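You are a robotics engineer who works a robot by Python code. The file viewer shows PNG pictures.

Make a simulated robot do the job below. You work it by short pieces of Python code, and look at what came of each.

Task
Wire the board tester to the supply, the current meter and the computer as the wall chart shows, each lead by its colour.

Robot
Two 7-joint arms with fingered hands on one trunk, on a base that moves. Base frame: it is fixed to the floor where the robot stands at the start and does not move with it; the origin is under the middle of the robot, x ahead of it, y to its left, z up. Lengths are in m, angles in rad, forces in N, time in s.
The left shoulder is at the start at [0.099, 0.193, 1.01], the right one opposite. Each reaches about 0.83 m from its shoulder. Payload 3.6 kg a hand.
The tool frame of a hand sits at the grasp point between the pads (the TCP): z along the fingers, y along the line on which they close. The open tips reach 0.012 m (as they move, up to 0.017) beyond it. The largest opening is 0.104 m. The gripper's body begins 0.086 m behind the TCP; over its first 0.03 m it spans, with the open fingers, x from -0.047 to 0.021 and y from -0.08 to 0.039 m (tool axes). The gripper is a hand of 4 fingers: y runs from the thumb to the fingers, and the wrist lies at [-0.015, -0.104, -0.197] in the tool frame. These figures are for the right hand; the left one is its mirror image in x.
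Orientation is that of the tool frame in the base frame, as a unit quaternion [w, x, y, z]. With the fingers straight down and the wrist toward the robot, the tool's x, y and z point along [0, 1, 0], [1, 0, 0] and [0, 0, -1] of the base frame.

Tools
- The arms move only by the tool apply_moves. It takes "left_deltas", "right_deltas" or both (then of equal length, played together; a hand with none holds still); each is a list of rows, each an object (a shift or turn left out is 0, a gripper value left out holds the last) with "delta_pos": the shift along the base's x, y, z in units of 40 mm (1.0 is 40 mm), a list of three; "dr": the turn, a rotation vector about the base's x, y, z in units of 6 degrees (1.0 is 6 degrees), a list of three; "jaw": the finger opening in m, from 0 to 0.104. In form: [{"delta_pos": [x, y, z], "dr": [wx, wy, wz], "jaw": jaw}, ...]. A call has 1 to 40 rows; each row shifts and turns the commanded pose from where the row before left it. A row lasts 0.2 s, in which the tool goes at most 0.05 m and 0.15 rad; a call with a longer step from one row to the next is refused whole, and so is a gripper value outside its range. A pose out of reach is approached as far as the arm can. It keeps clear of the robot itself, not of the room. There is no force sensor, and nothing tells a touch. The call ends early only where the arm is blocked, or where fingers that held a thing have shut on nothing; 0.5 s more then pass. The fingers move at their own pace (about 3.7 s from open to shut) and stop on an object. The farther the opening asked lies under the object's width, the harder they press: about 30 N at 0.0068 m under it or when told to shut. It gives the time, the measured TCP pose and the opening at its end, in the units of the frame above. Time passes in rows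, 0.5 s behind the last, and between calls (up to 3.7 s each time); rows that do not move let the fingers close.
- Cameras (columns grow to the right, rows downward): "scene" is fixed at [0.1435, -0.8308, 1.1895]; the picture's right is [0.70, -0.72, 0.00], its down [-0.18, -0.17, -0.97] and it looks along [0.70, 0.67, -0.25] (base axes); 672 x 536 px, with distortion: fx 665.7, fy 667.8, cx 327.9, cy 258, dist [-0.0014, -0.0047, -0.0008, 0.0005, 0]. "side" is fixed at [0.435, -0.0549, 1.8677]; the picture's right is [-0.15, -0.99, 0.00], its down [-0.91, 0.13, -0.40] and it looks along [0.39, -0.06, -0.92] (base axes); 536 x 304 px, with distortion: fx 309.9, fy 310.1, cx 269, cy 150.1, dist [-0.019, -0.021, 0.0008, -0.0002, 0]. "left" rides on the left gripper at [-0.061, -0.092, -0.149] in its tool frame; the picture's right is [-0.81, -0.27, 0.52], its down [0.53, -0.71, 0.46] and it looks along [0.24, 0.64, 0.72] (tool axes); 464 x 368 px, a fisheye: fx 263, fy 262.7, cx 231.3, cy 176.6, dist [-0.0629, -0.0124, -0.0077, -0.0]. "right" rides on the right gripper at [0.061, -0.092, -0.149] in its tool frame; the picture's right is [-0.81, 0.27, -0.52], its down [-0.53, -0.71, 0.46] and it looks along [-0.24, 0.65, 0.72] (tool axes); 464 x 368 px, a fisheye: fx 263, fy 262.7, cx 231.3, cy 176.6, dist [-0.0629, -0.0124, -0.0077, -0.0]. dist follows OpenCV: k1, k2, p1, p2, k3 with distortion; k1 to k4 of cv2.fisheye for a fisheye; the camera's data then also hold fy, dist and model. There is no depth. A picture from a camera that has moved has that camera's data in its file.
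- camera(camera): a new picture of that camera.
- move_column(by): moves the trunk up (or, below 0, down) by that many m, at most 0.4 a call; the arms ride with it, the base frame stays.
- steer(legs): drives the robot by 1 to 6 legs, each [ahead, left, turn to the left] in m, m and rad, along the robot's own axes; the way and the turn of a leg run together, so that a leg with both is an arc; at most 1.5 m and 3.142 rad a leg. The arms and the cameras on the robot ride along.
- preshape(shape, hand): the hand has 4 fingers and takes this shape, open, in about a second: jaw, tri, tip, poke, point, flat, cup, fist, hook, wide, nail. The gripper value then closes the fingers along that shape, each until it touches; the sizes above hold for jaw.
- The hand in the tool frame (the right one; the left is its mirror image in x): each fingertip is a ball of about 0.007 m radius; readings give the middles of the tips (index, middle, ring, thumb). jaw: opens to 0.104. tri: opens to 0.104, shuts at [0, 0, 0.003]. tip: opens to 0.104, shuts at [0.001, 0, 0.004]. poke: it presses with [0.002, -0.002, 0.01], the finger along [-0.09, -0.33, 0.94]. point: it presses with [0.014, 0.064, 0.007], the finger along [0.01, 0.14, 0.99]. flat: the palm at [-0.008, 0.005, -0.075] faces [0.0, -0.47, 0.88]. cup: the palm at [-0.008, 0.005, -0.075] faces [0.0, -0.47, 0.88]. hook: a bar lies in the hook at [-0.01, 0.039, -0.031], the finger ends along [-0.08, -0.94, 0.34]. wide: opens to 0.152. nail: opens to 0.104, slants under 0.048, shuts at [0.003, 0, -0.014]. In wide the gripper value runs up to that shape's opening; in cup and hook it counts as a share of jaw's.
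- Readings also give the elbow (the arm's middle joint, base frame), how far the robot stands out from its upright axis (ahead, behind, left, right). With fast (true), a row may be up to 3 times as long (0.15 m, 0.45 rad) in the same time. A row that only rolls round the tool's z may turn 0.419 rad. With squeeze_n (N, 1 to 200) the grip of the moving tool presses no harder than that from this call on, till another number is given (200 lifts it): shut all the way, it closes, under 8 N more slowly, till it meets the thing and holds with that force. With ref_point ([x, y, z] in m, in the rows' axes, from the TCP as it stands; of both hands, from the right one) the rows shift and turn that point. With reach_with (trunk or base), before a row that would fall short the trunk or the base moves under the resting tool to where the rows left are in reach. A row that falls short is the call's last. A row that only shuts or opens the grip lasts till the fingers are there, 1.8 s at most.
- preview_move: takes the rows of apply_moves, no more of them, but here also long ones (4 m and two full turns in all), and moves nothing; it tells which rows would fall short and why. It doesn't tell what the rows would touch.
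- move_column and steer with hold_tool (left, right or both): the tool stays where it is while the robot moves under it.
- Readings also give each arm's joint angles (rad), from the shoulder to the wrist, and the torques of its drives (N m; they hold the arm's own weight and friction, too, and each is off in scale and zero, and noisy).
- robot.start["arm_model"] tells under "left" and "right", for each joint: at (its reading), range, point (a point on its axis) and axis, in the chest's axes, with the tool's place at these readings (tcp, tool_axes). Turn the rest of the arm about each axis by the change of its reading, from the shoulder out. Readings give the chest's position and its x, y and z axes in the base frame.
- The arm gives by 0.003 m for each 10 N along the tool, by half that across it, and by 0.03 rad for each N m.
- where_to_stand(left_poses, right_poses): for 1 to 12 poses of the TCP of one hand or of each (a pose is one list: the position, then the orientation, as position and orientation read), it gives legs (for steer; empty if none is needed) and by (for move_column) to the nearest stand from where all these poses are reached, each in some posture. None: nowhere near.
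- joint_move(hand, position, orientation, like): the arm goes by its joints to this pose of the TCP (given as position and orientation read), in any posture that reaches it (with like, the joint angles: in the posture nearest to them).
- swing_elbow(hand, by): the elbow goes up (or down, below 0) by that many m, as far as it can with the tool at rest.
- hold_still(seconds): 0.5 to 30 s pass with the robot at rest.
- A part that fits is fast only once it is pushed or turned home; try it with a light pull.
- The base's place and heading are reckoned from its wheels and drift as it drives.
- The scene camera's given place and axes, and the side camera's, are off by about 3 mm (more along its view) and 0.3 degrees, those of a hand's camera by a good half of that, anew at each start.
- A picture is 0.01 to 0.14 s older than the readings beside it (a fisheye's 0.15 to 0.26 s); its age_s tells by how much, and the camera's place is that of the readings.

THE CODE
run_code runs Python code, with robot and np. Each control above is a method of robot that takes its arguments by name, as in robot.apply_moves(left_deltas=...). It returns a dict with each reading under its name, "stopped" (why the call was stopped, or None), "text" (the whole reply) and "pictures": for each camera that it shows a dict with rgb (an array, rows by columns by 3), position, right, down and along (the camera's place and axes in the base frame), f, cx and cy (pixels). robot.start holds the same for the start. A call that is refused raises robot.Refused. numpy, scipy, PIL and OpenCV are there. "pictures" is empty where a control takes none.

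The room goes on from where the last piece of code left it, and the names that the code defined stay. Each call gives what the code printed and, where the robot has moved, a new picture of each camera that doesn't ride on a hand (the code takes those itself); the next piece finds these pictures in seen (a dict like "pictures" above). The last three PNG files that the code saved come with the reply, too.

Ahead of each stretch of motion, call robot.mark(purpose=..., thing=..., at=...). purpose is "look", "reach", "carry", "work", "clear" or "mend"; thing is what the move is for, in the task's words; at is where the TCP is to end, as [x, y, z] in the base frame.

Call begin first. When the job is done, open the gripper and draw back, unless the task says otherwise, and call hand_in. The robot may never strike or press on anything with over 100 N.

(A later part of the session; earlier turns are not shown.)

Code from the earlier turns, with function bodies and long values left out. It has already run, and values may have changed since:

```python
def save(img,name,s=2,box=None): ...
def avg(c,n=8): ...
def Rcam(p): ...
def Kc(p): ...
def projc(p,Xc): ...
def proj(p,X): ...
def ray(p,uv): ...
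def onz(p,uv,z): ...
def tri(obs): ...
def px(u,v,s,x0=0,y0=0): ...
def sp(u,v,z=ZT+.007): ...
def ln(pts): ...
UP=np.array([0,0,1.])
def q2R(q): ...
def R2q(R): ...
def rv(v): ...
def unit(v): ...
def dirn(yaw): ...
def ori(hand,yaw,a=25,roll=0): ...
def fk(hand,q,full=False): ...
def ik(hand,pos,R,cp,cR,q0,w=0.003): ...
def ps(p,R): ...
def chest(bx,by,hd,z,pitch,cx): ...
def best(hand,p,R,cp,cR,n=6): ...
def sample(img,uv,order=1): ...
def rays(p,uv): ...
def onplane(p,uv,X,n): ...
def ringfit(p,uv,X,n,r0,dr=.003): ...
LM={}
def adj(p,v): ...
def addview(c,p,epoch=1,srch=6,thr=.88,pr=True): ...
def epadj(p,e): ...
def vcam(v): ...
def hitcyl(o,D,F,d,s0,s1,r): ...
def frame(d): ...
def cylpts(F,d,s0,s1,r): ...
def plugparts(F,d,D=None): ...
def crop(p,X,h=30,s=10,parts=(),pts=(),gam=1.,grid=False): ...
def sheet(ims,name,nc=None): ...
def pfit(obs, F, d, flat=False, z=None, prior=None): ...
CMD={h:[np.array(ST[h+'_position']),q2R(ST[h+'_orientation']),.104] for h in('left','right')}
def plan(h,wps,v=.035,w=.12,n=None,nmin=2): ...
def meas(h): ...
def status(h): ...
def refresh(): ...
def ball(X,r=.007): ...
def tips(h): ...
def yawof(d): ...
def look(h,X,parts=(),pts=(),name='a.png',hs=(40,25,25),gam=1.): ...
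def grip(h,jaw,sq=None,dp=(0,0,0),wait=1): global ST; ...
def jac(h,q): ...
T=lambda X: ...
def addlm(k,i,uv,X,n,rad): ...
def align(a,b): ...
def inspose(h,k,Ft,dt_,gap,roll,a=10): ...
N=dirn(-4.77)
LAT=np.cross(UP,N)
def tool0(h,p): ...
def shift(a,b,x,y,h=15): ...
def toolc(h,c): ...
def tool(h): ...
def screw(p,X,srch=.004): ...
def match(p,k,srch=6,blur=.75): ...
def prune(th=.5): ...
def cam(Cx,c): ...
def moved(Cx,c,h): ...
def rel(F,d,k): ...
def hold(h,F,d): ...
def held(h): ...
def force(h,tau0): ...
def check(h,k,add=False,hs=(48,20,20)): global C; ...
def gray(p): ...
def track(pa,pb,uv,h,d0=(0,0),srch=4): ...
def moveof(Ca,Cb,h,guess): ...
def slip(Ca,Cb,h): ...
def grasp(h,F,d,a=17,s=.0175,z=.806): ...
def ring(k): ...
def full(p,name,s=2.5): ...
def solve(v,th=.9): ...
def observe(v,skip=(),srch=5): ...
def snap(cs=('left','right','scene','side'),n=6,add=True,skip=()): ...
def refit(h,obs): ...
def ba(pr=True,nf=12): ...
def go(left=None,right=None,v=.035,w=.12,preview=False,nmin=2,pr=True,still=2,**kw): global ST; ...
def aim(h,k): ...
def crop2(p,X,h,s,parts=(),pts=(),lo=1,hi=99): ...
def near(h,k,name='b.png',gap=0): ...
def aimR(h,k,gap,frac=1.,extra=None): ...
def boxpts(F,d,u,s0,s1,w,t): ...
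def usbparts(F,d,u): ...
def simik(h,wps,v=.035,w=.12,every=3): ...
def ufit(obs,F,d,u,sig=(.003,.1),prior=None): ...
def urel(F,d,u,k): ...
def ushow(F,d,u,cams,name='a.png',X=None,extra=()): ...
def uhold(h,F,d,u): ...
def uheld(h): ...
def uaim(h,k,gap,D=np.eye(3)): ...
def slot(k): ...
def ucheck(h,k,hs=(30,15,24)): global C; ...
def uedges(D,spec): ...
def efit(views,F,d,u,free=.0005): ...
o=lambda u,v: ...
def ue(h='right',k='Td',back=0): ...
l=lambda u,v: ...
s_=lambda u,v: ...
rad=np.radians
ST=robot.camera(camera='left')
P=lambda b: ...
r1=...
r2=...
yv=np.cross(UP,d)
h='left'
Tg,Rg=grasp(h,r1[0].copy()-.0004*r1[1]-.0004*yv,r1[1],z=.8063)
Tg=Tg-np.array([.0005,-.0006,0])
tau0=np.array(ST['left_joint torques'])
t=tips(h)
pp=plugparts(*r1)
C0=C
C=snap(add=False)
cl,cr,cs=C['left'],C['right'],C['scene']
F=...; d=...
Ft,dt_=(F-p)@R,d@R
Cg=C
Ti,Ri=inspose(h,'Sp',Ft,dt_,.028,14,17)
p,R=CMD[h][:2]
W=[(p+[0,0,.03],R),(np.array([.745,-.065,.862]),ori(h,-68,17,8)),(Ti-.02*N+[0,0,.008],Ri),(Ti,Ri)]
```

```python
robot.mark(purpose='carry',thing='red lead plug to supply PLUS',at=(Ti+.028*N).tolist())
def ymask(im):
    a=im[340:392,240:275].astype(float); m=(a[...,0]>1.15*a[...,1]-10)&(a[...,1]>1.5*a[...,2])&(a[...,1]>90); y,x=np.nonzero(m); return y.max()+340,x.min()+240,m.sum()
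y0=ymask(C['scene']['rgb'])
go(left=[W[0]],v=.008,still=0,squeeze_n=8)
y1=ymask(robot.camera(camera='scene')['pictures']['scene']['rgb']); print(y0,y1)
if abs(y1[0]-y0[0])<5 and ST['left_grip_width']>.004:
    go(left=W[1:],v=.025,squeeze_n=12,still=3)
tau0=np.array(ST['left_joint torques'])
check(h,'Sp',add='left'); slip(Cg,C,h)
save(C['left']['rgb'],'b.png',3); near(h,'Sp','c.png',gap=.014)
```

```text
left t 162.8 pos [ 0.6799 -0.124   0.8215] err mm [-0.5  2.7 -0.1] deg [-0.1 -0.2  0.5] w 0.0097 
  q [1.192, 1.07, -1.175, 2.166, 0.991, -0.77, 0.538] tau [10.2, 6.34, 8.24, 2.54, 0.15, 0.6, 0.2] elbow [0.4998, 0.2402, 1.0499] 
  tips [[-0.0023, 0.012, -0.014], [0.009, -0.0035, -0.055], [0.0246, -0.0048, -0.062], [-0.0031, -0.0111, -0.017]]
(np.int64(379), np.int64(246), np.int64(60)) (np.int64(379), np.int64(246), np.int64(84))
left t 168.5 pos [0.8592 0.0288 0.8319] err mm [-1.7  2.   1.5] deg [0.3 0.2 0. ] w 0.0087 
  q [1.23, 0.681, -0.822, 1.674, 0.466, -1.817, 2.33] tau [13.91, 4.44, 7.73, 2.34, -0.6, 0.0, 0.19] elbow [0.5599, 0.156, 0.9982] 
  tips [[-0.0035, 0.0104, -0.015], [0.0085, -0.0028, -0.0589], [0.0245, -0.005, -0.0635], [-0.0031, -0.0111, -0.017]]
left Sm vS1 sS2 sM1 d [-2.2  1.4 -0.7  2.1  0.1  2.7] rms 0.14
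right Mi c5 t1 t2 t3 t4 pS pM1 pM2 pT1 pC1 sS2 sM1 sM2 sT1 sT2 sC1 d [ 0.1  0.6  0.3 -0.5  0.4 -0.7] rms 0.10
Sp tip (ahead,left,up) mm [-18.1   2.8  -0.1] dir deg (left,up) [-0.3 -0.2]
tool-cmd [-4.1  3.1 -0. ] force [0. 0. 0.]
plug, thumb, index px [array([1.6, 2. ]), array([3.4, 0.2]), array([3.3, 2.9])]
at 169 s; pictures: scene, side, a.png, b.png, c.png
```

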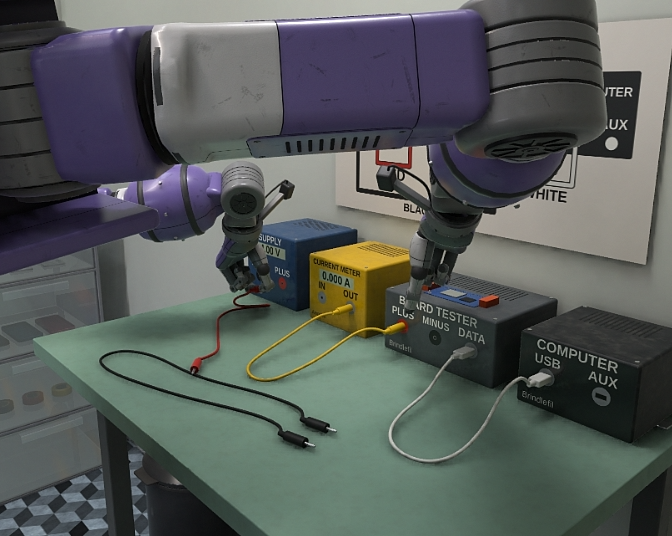

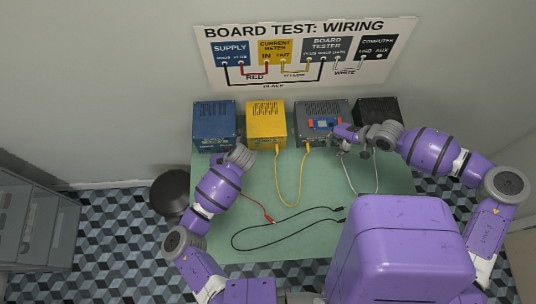

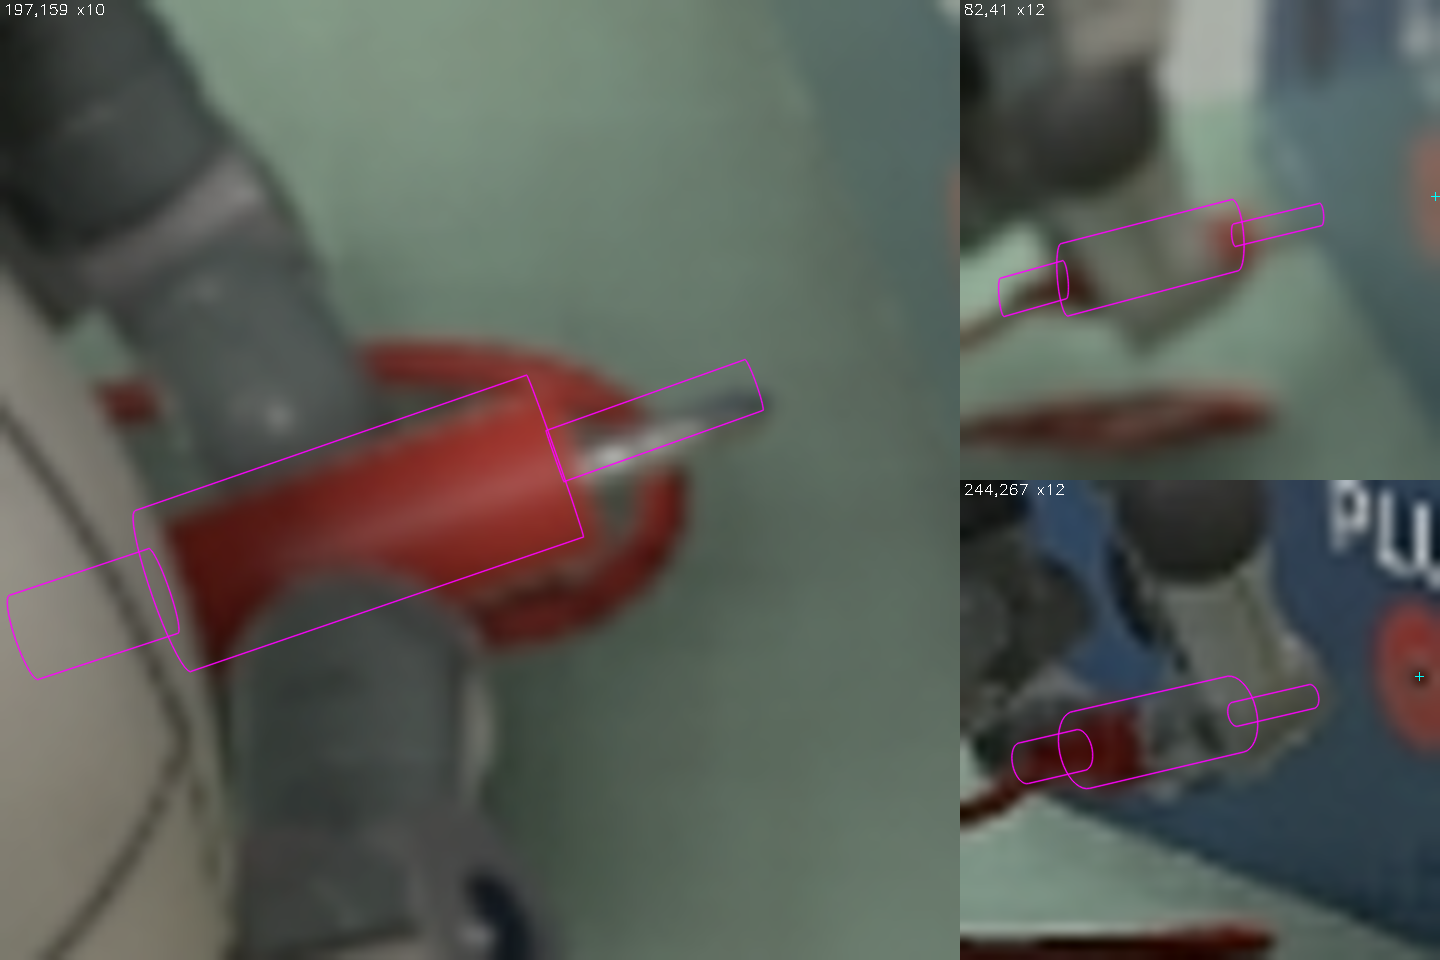

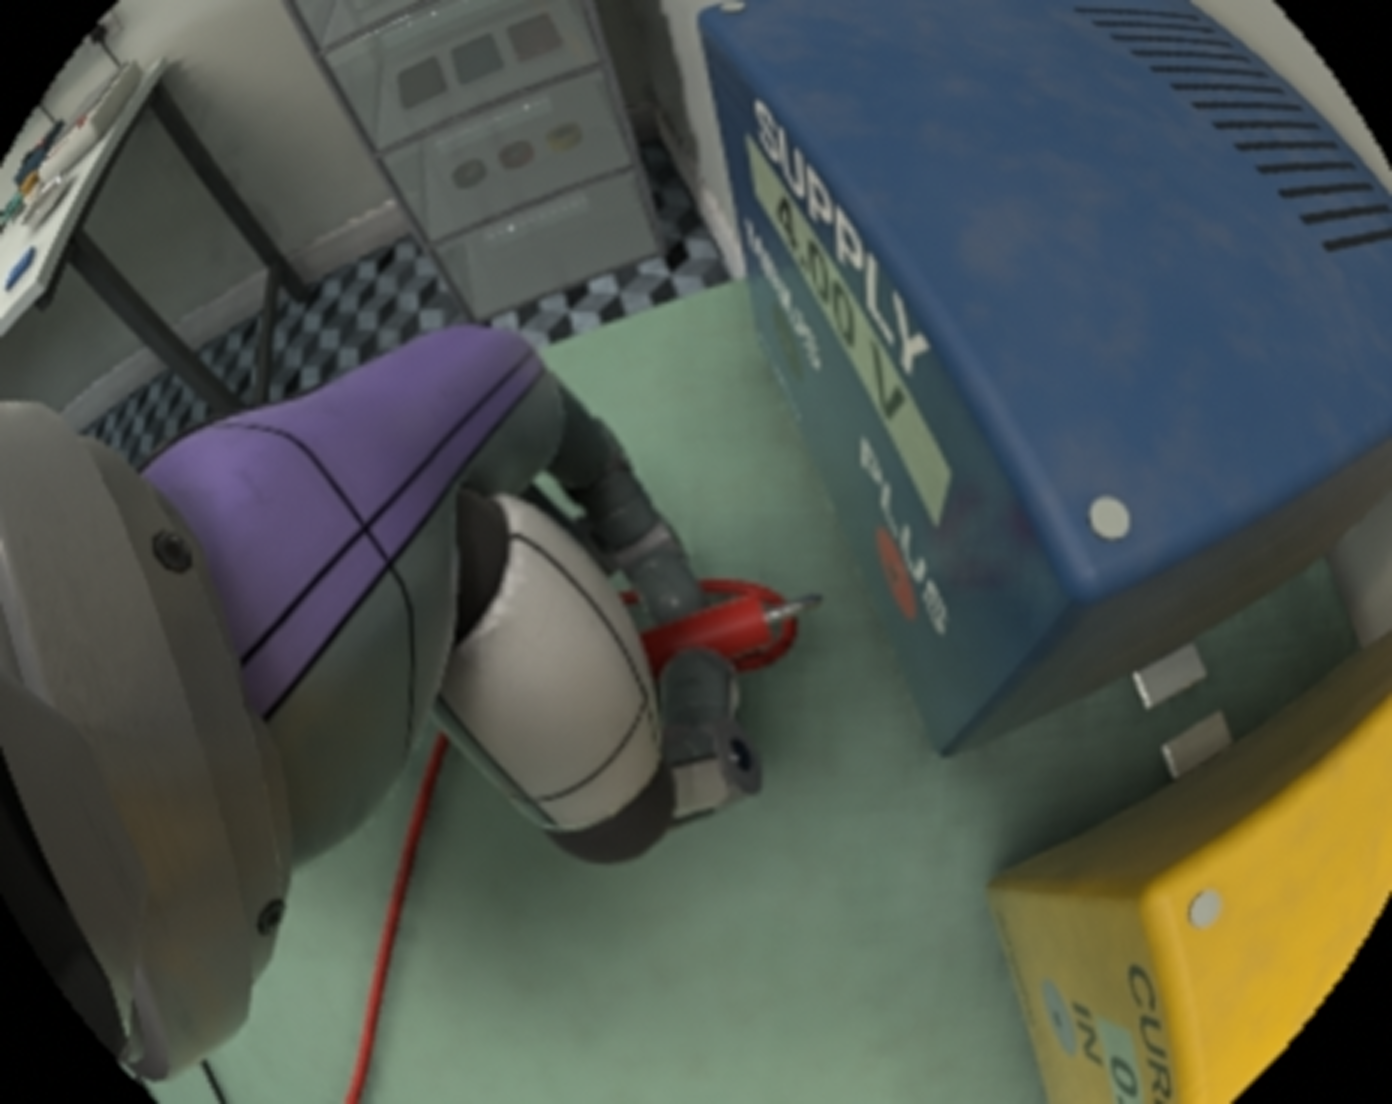

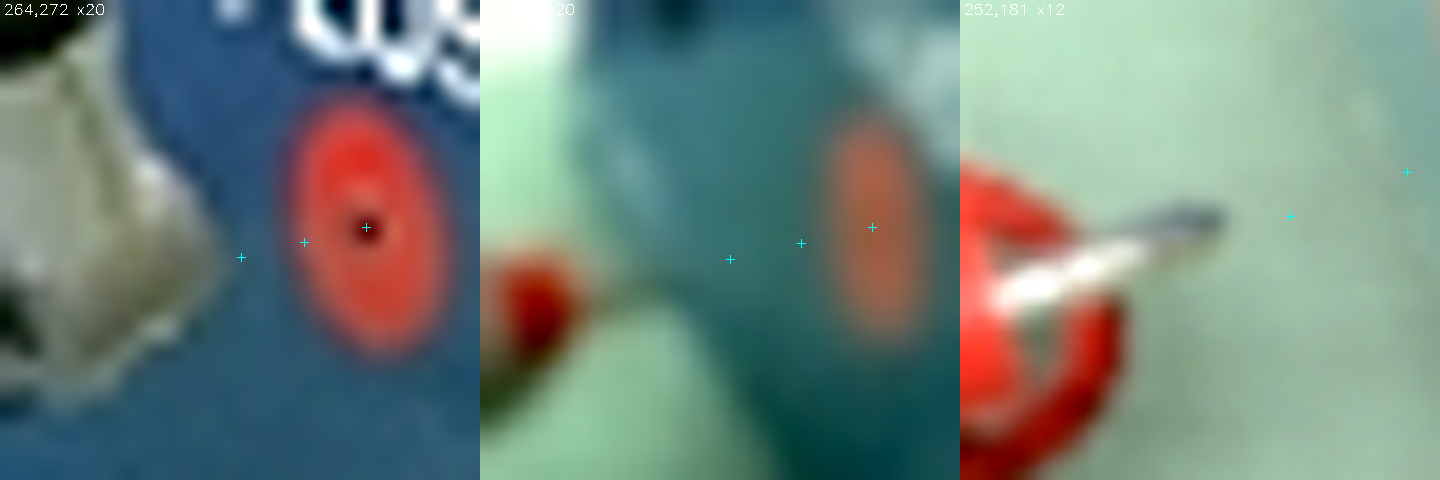

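```python
v=C['left']['v']; print(v['obs']); print({k:np.round(LM[k]['X'],4) for k in LM})
full(C['left'],'a.png')
```

```text
{'Sm': array([262.1007, 113.9372]), 'vS1': array([394.7255,  11.4072]), 'sS2': array([369.587 , 171.9398]), 'sM1': array([401.5151, 302.5876])}
{'Sm': array([0.9112, 0.0951, 0.8435]), 'Sp': array([0.9054, 0.0255, 0.8436]), 'Mi': array([ 0.8963, -0.0838,  0.8437]), 'Mo': array([ 0.8902, -0.1535,  0.8439]), 'Tp': array([ 0.8805, -0.2659,  0.8437]), 'Tm': array([ 0.8755, -0.3276,  0.8435]), 'Td': array([ 0.8701, -0.3891,  0.8436]), 'Cu': array([ 0.8605, -0.5014,  0.8436]), 'Ca': array([ 0.8546, -0.5712,  0.8436]), 'c0': array([ 1.062 , -0.0149,  1.1136]), 'c1': array([ 1.058 , -0.0631,  1.1129]), 'c2': array([ 1.0512, -0.142 ,  1.1134]), 'c3': array([ 1.0469, -0.1907,  1.1133]), 'c4': array([ 1.0398, -0.2738,  1.1137]), 'c5': array([ 1.0363, -0.3153,  1.1136]), 'c6': array([ 1.0326, -0.3594,  1.1132]), 'c7': array([ 1.0258, -0.4389,  1.1129]), 'c8': array([ 1.0215, -0.489 ,  1.1127]), 't0': array([ 1.0543, -0.1044,  1.0361]), 't1': array([ 1.0433, -0.2318,  1.0356]), 't2': array([ 1.0491, -0.1666,  0.9811]), 't3': array([ 1.029 , -0.4   ,  1.0349]), 't4': array([ 1.036 , -0.3182,  1.0007]), 't5': array([ 1.0616, -0.0216,  0.9986]), 't6': array([ 1.026 , -0.4421,  1.0551]), 'pS': array([0.9085, 0.0603, 0.8986]), 'pM1': array([ 0.895 , -0.0991,  0.8875]), 'pM2': array([ 0.8908, -0.1474,  0.8862]), 'pT1': array([ 0.8795, -0.2795,  0.8751]), 'pT2': array([ 0.8751, -0.3306,  0.8735]), 'pT3': array([ 0.8708, -0.3819,  0.8733]), 'pC1': array([ 0.8603, -0.5039,  0.8748]), 'pC2': array([ 0.8546, -0.571 ,  0.8753]), 'vM1': array([ 1.0073, -0.0911,  0.9132]), 'vM2': array([ 0.9971, -0.1603,  0.9135]), 'vT1': array([ 0.9825, -0.2839,  0.8937]), 'vT2': array([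 0.9851, -0.385 ,  0.8937]), 'vS1': array([1.0291, 0.0839, 0.9284]), 'vS2': array([1.0136, 0.0207, 0.9285]), 'sS1': array([0.922 , 0.1263, 0.9294]), 'sS2': array([ 0.9111, -0.0067,  0.9289]), 'sM1': array([ 0.9062, -0.0574,  0.9145]), 'sM2': array([ 0.8957, -0.1809,  0.9146]), 'sT1': array([ 0.8911, -0.2366,  0.8945]), 'sT2': array([ 0.8758, -0.4192,  0.8944]), 'sT3': array([ 1.0248, -0.2484,  0.8939]), 'sC1': array([ 0.8713, -0.4702,  0.8945]), 'sC2': array([ 0.8601, -0.6034,  0.8944]), 'bT1': array([ 0.909 , -0.2904,  0.8957]), 'bT2': array([ 0.9403, -0.3722,  0.8949]), 'bT3': array([ 0.9165, -0.3517,  0.8953]), 'bT4': array([ 0.9239, -0.3209,  0.8967])}
at 169 s; pictures: a.png
```

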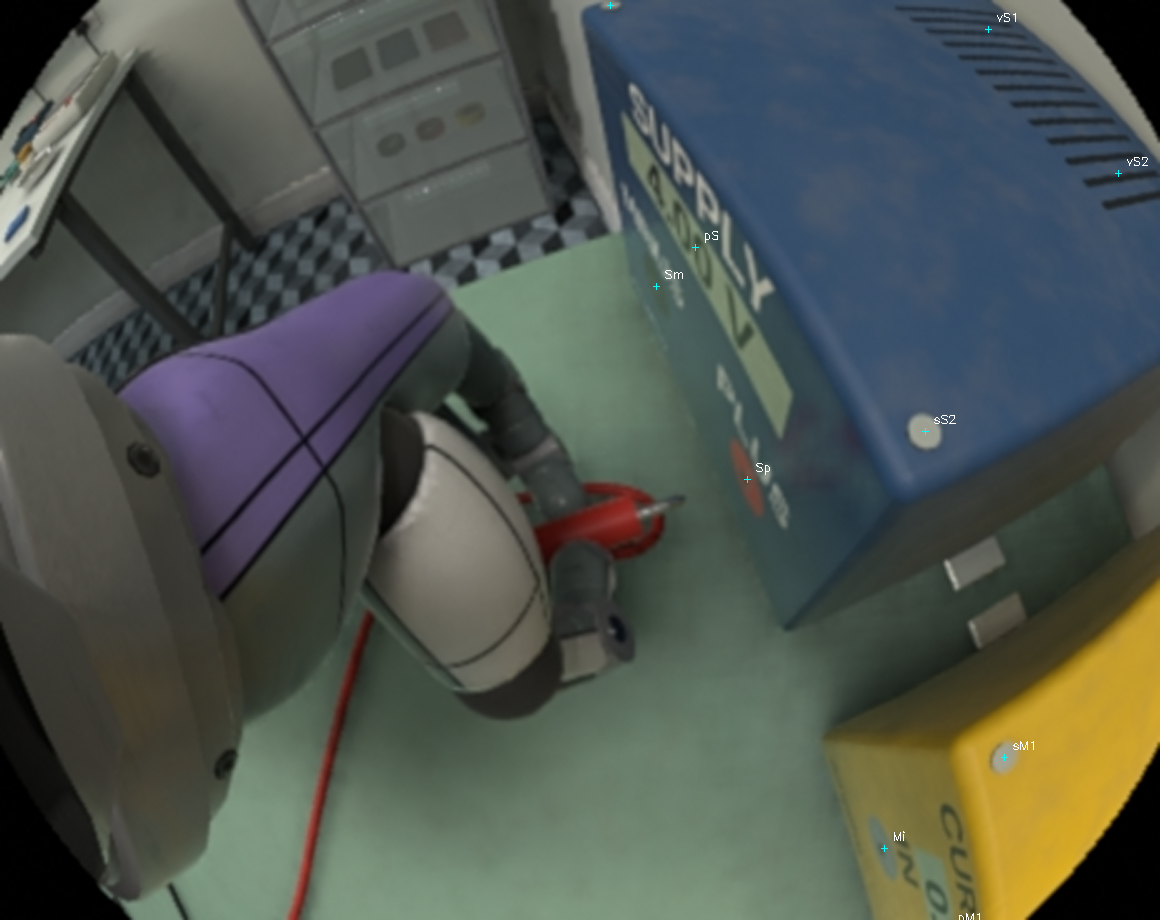

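```python
cl,cr,cs=C['left'],C['right'],C['scene']
F,d=refit(h,[(cl,px(573,470,10,197,159),0),(cl,px(772,398,10,197,159),.014),(cl,px(195,600,10,197,159),None),(cr,px(282,240,12,82,41),None),(cs,px(160,272,12,244,267),None)])
rel(F,d,'Sp')
T,R=aimR(h,'Sp',.004,extra=rv(-N*rad(22)))
go(left=[(T,R)],v=.008,w=.08,preview=True)
go(left=[(T,R)],v=.008,w=.08,still=3)
C0=C
tau0=np.array(ST['left_joint torques'])
check(h,'Sp',add='left'); slip(C0,C,h); near(h,'Sp','c.png')
```

```text
F [0.8744 0.0297 0.8431] yaw -5.1 pitch 0.1 res [ 0.  -0.  -0.   0.   0.   0.  -0.4  0.  -0.  -0.  -0.   0.   0.4 -0.1]
in tool [-0.0204 -0.0025 -0.0065] [-0.9479 -0.0346  0.3167]
Sp tip (ahead,left,up) mm [-17.2   1.6  -0.5] dir deg (left,up) [-0.3  0.1]
7 rows: every row is in reach
left fingertips at the last pose, as now bent (base frame): [[0.873, 0.038, 0.839], [0.848, 0.049, 0.879], [0.831, 0.049, 0.881], [0.871, 0.021, 0.854]]
left t 170.8 pos [0.8716 0.021  0.8328] err mm [-1.9  1.5 -0.6] deg [-0.   0.   0.2] w 0.0087 
  q [1.161, 0.726, -0.609, 1.58, 0.782, -1.606, 2.241] tau [13.65, 6.25, 7.82, 2.76, -0.14, 0.23, 0.2] elbow [0.5452, 0.1731, 0.9946] 
  tips [[-0.0035, 0.0104, -0.015], [0.0085, -0.0028, -0.0589], [0.0245, -0.005, -0.0635], [-0.0031, -0.0111, -0.017]]
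left sS2 sM1 d [-3.8  0.3  0.  -2.2 -4.8  6.5] rms 0.08
right Mi c5 t1 t2 t3 t4 pM1 pM2 pT1 pC1 sS2 sM1 sM2 sT1 sT2 sC1 d [ 0.1  0.7  0.1 -0.7  0.3 -0.5] rms 0.11
Sp tip (ahead,left,up) mm [-4.3  0.1 -0.4] dir deg (left,up) [-0.  -0.2]
tool-cmd [-4.5  2.9 -1.4] force [0. 0. 0.]
plug, thumb, index px [array([0.4, 1.4]), array([-0.4,  0.3]), array([0.6, 1. ])]
at 171 s; pictures: scene, side, a.png, c.png
```

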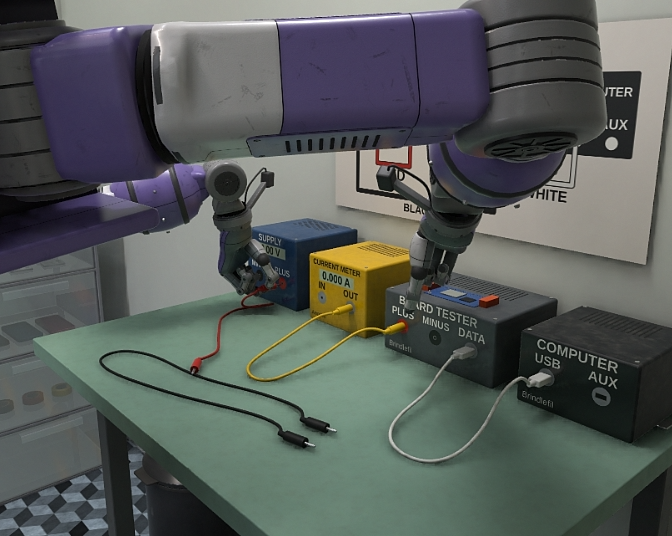

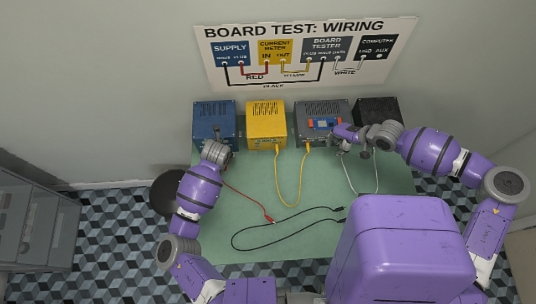

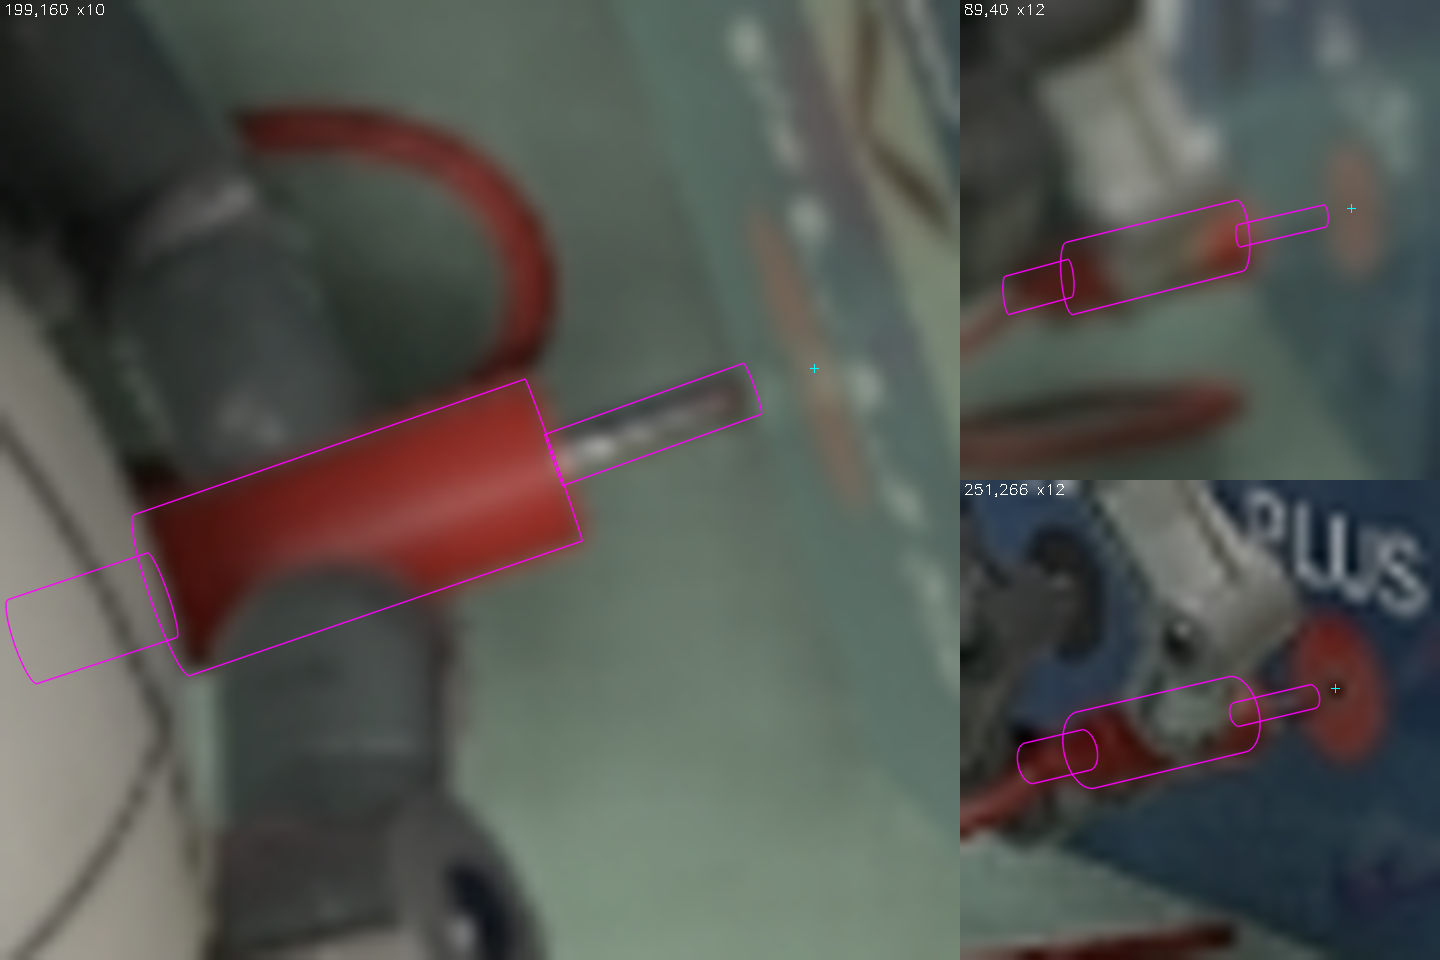

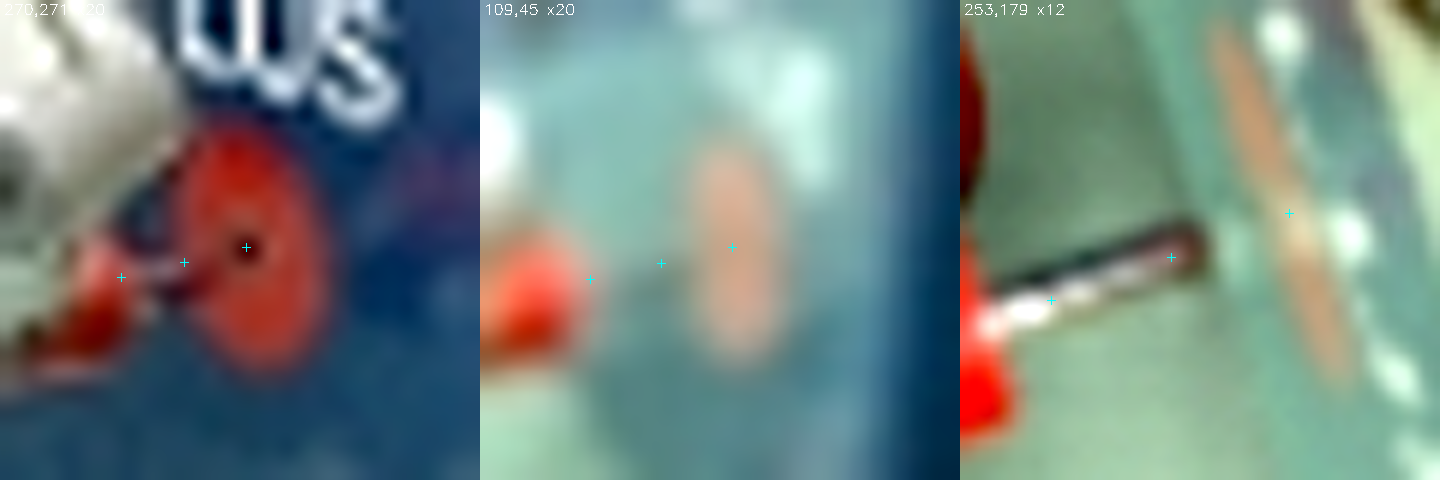

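```python
T0=aim(h,'Sp')+.0006*UP+.0002*LAT
robot.mark(purpose='work',thing='red lead plug into supply PLUS',at=(T0+.0215*N).tolist())
C0=C
go(left=[(T0-.001*N,None),(T0+.0055*N,None)],v=.003,squeeze_n=16)
check(h,'Sp'); slip(C0,C,h); near(h,'Sp','c.png')
```

```text
left t 173.2 pos [0.8806 0.019  0.8334] err mm [-2.7  0.3 -1. ] deg [0.2 0.  0.1] w 0.0078 
  q [1.187, 0.705, -0.614, 1.536, 0.775, -1.602, 2.222] tau [15.18, 5.45, 7.98, 3.09, -0.31, 0.72, 0.22] elbow [0.5501, 0.1678, 1.0] 
  tips [[-0.0029, 0.01, -0.0144], [0.0095, -0.003, -0.0588], [0.0251, -0.0042, -0.0643], [-0.0019, -0.0105, -0.0158]]
left sS2 sM1 d [-3.   0.3  1.   1.  -5.5  6.9] rms 0.08
right Mi c5 t1 t2 t3 t4 pS pM1 pM2 pT1 pC1 sS2 sM1 sM2 sT1 sT2 sC1 d [-0.   0.8  0.1 -0.4  0.2 -0.9] rms 0.10
Sp tip (ahead,left,up) mm [4.6 0.8 1.7] dir deg (left,up) [ 0.  -0.1]
tool-cmd [-5.4  3.5 -0.3] force [-2.1  0.5 -0.8]
plug, thumb, index px [array([-1.6, -0.4]), array([-1.5, -1.3]), array([ 0.4, -0.5])]
at 173 s; pictures: scene, side, a.png, c.png
```

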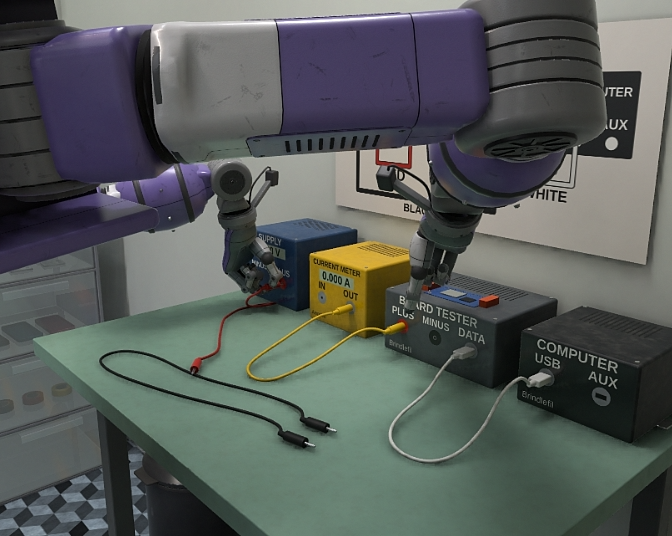

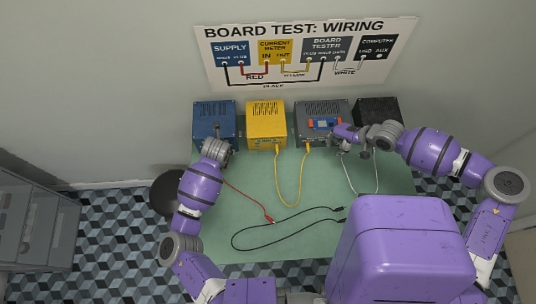

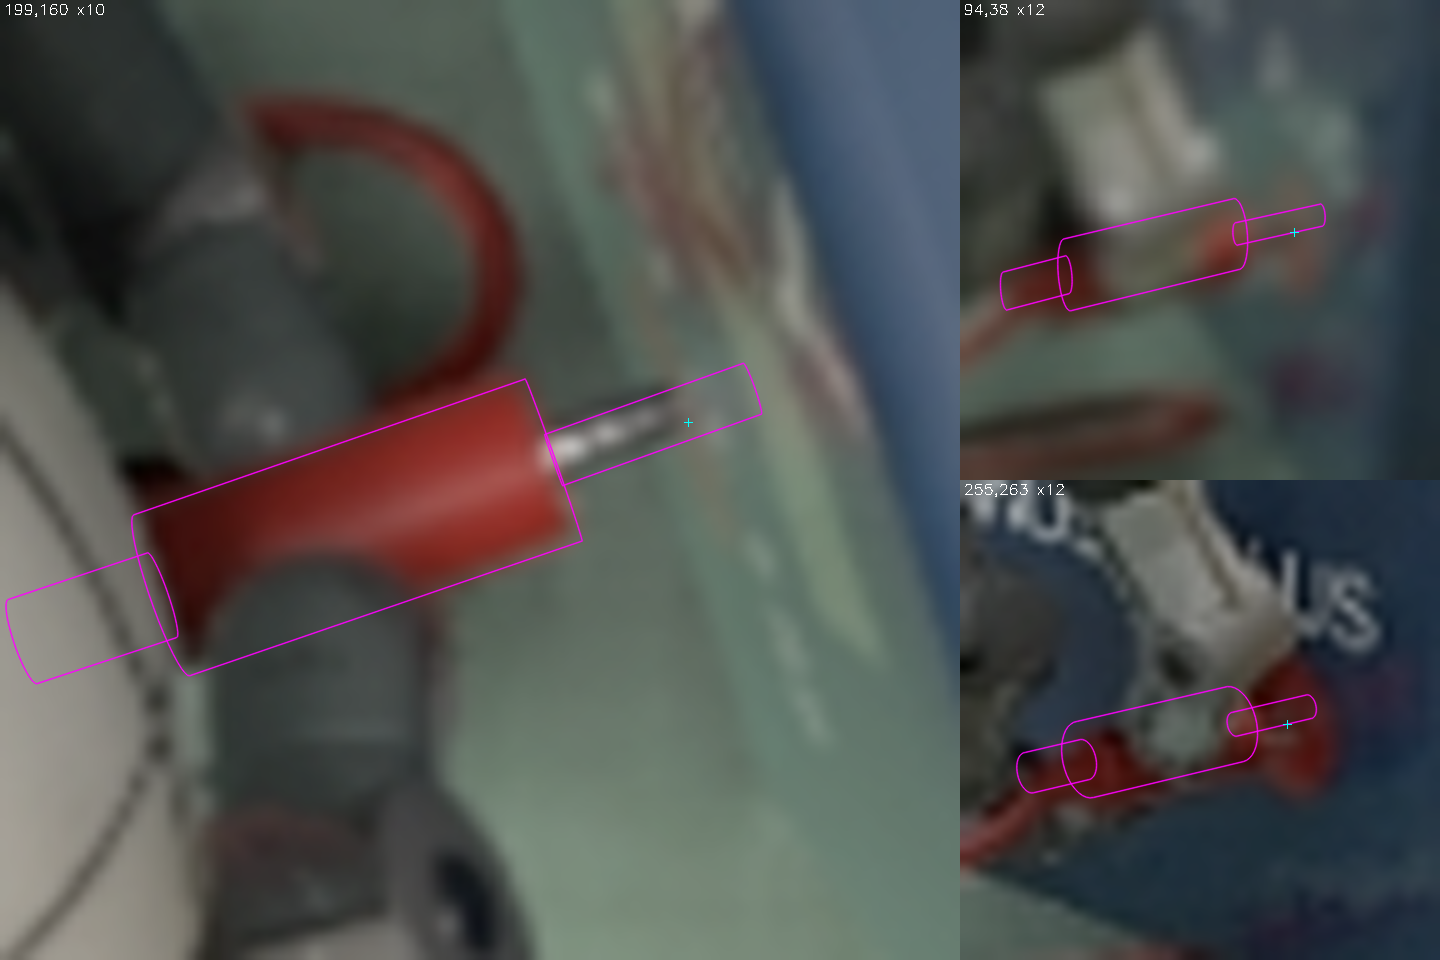

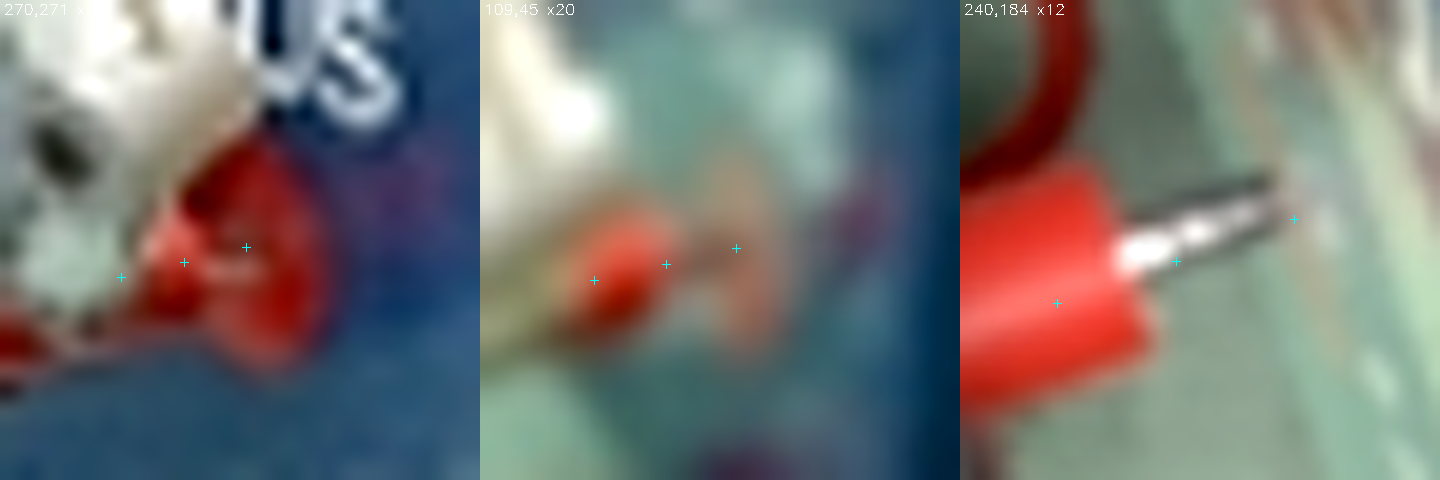

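```python
T0=T0-.0003*LAT-.0003*UP
C0=C
go(left=[(T0+.0215*N,None)],v=.004)
check(h,'Sp'); slip(C0,C,h); near(h,'Sp','c.png')
```

```text
left t 175.1 pos [0.8936 0.0188 0.8355] err mm [-5.7  1.7  1.4] deg [0.2 0.2 0.2] w 0.0079 
  q [1.223, 0.672, -0.623, 1.463, 0.761, -1.593, 2.192] tau [18.01, 4.34, 9.16, 3.25, -1.06, 2.65, 0.45] elbow [0.5627, 0.1576, 0.9961] 
  tips [[-0.0029, 0.01, -0.0144], [0.0095, -0.003, -0.0588], [0.0251, -0.0042, -0.0643], [-0.0008, -0.0093, -0.0158]]
left sS2 d [-3.1  1.3  0.3 -1.4 -3.9  2.4] rms 0.03
right Mi c5 t1 t2 t3 t4 pM1 pM2 pT1 pC1 pC2 sS2 sM1 sM2 sT1 sT2 sC1 d [ 0.1  1.4  0.9  0.2 -1.1  1. ] rms 0.13
Sp tip (ahead,left,up) mm [17.3  0.9  0.7] dir deg (left,up) [ 0.5 -0.2]
tool-cmd [-8.6  3.7 -1.1] force [-12.4   1.2   0.5]
plug, thumb, index px [array([-4.7,  2.4]), array([-2.6,  0.2]), array([-1. ,  0.9])]
at 175 s; pictures: scene, side, a.png, c.png
```

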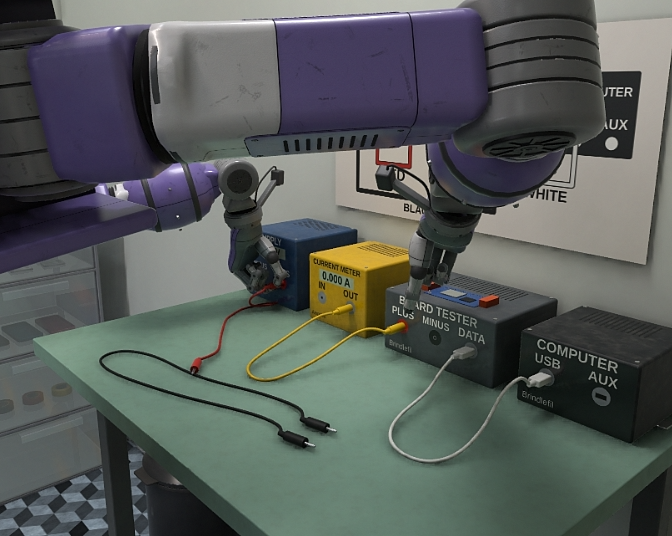

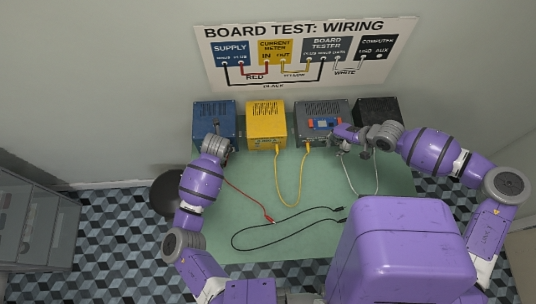

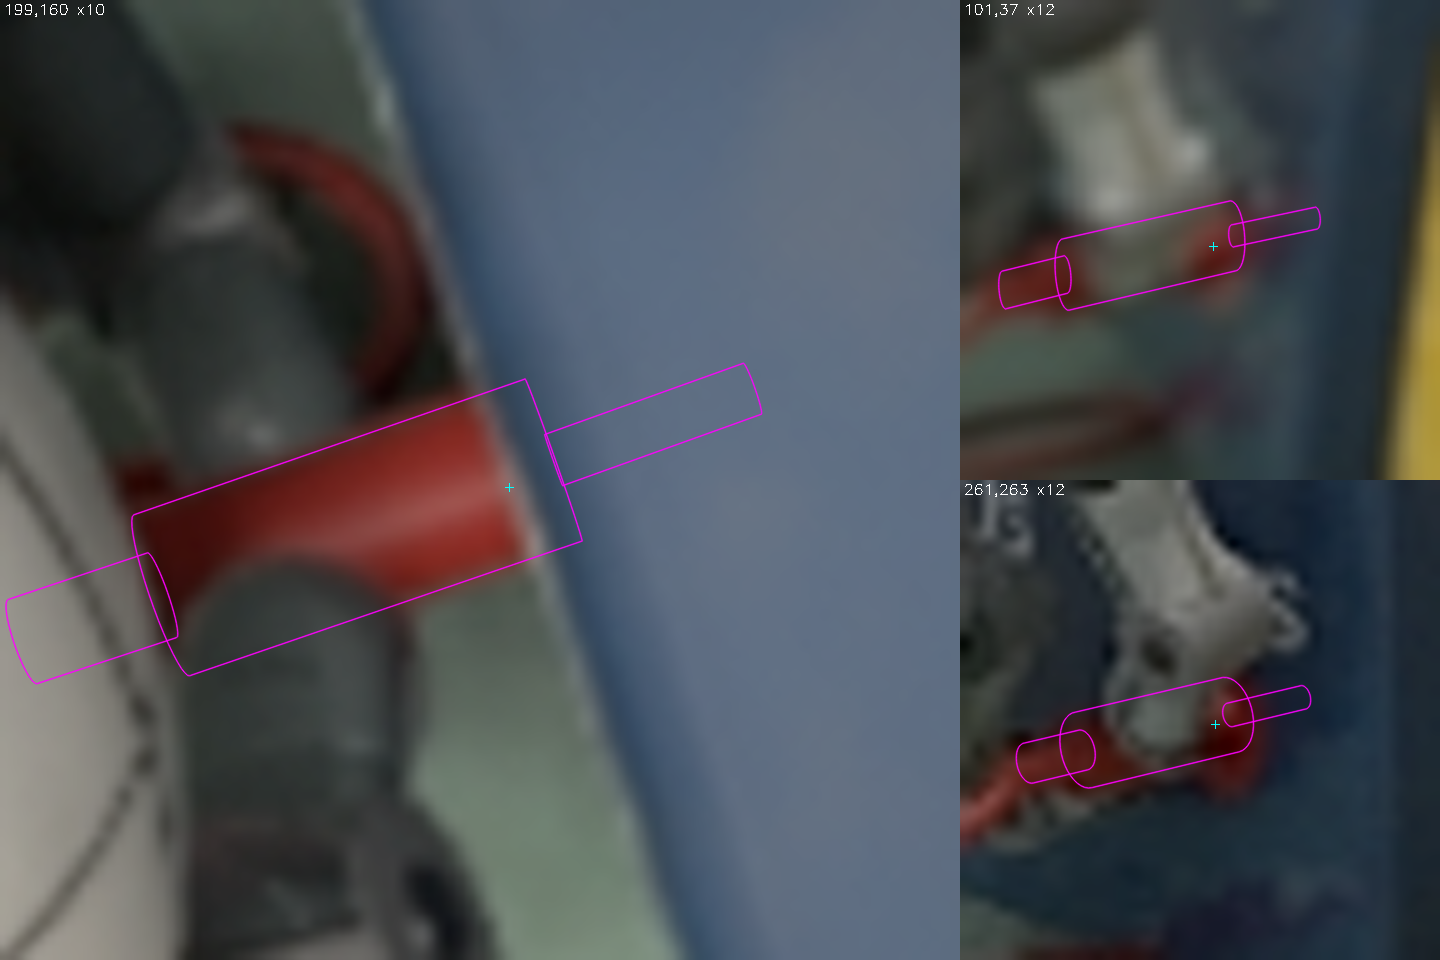

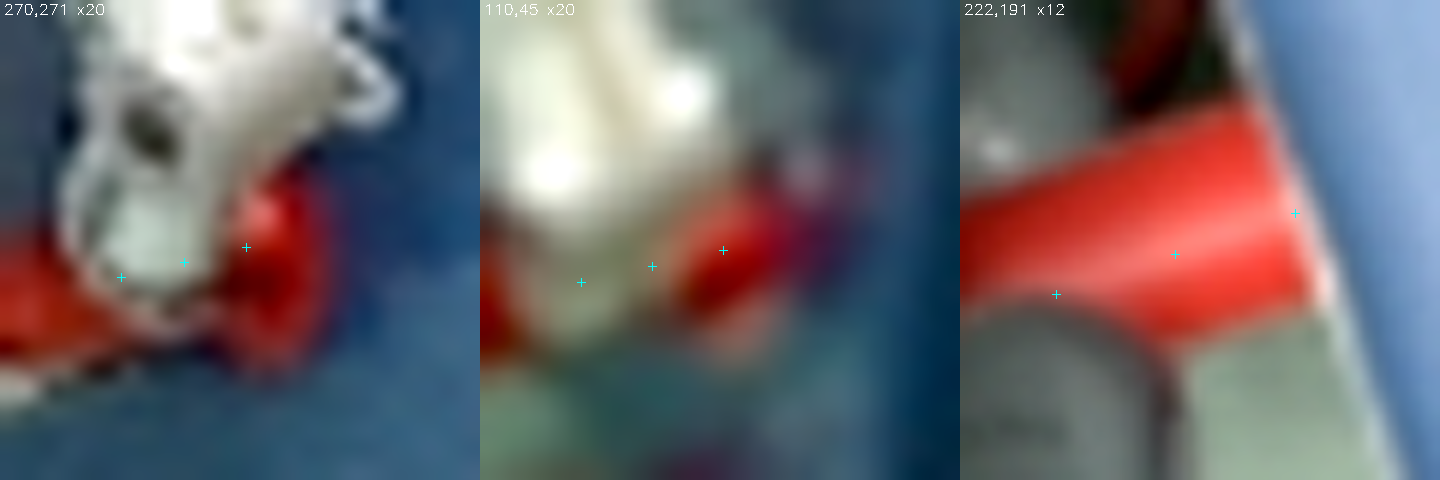

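```python
C0=C
robot.mark(purpose='work',thing='red lead plug in supply PLUS (light pull)',at=(T0+.0135*N).tolist())
go(left=[(T0+.0140*N,None)],v=.004)
check(h,'Sp'); slip(C0,C,h); near(h,'Sp','c.png')
pp=plugparts(*r2)
sheet([crop(C['scene'],r2[0]-.03*r2[1],45,10,pp),crop(C['side'],r2[0]-.03*r2[1],30,15,pp)],'b.png')
```

```text
left t 176.5 pos [0.8904 0.0192 0.835 ] err mm [-1.4  1.5  0.9] deg [ 0.1  0.1 -0. ] w 0.008 
  q [1.211, 0.682, -0.618, 1.487, 0.766, -1.595, 2.197] tau [14.27, 4.74, 7.1, 3.45, 0.25, 0.2, 0.18] elbow [0.5552, 0.1603, 0.9998] 
  tips [[-0.0029, 0.01, -0.0144], [0.0095, -0.003, -0.0588], [0.0253, -0.0044, -0.0662], [-0.0032, -0.0099, -0.0161]]
left sS2 sM1 d [-2.8 -0.1  0.4 -0.2 -4.5  6.7] rms 0.07
right Mi c5 t1 t2 t3 t4 pM1 pM2 pT1 pC1 sS2 sM1 sM2 sT1 sT2 sC1 d [-0.3  0.9  0.1 -1.4 -1.   0.5] rms 0.12
Sp tip (ahead,left,up) mm [15.2  1.   1.5] dir deg (left,up) [-0.1 -0.1]
tool-cmd [-3.3  4.1 -0.3] force [ 1.1  1.7 -0.9]
plug, thumb, index px [array([ 5.4, -2. ]), array([ 2.1, -0.5]), array([-0.1,  0.2])]
at 177 s; pictures: scene, side, a.png, c.png, b.png
```

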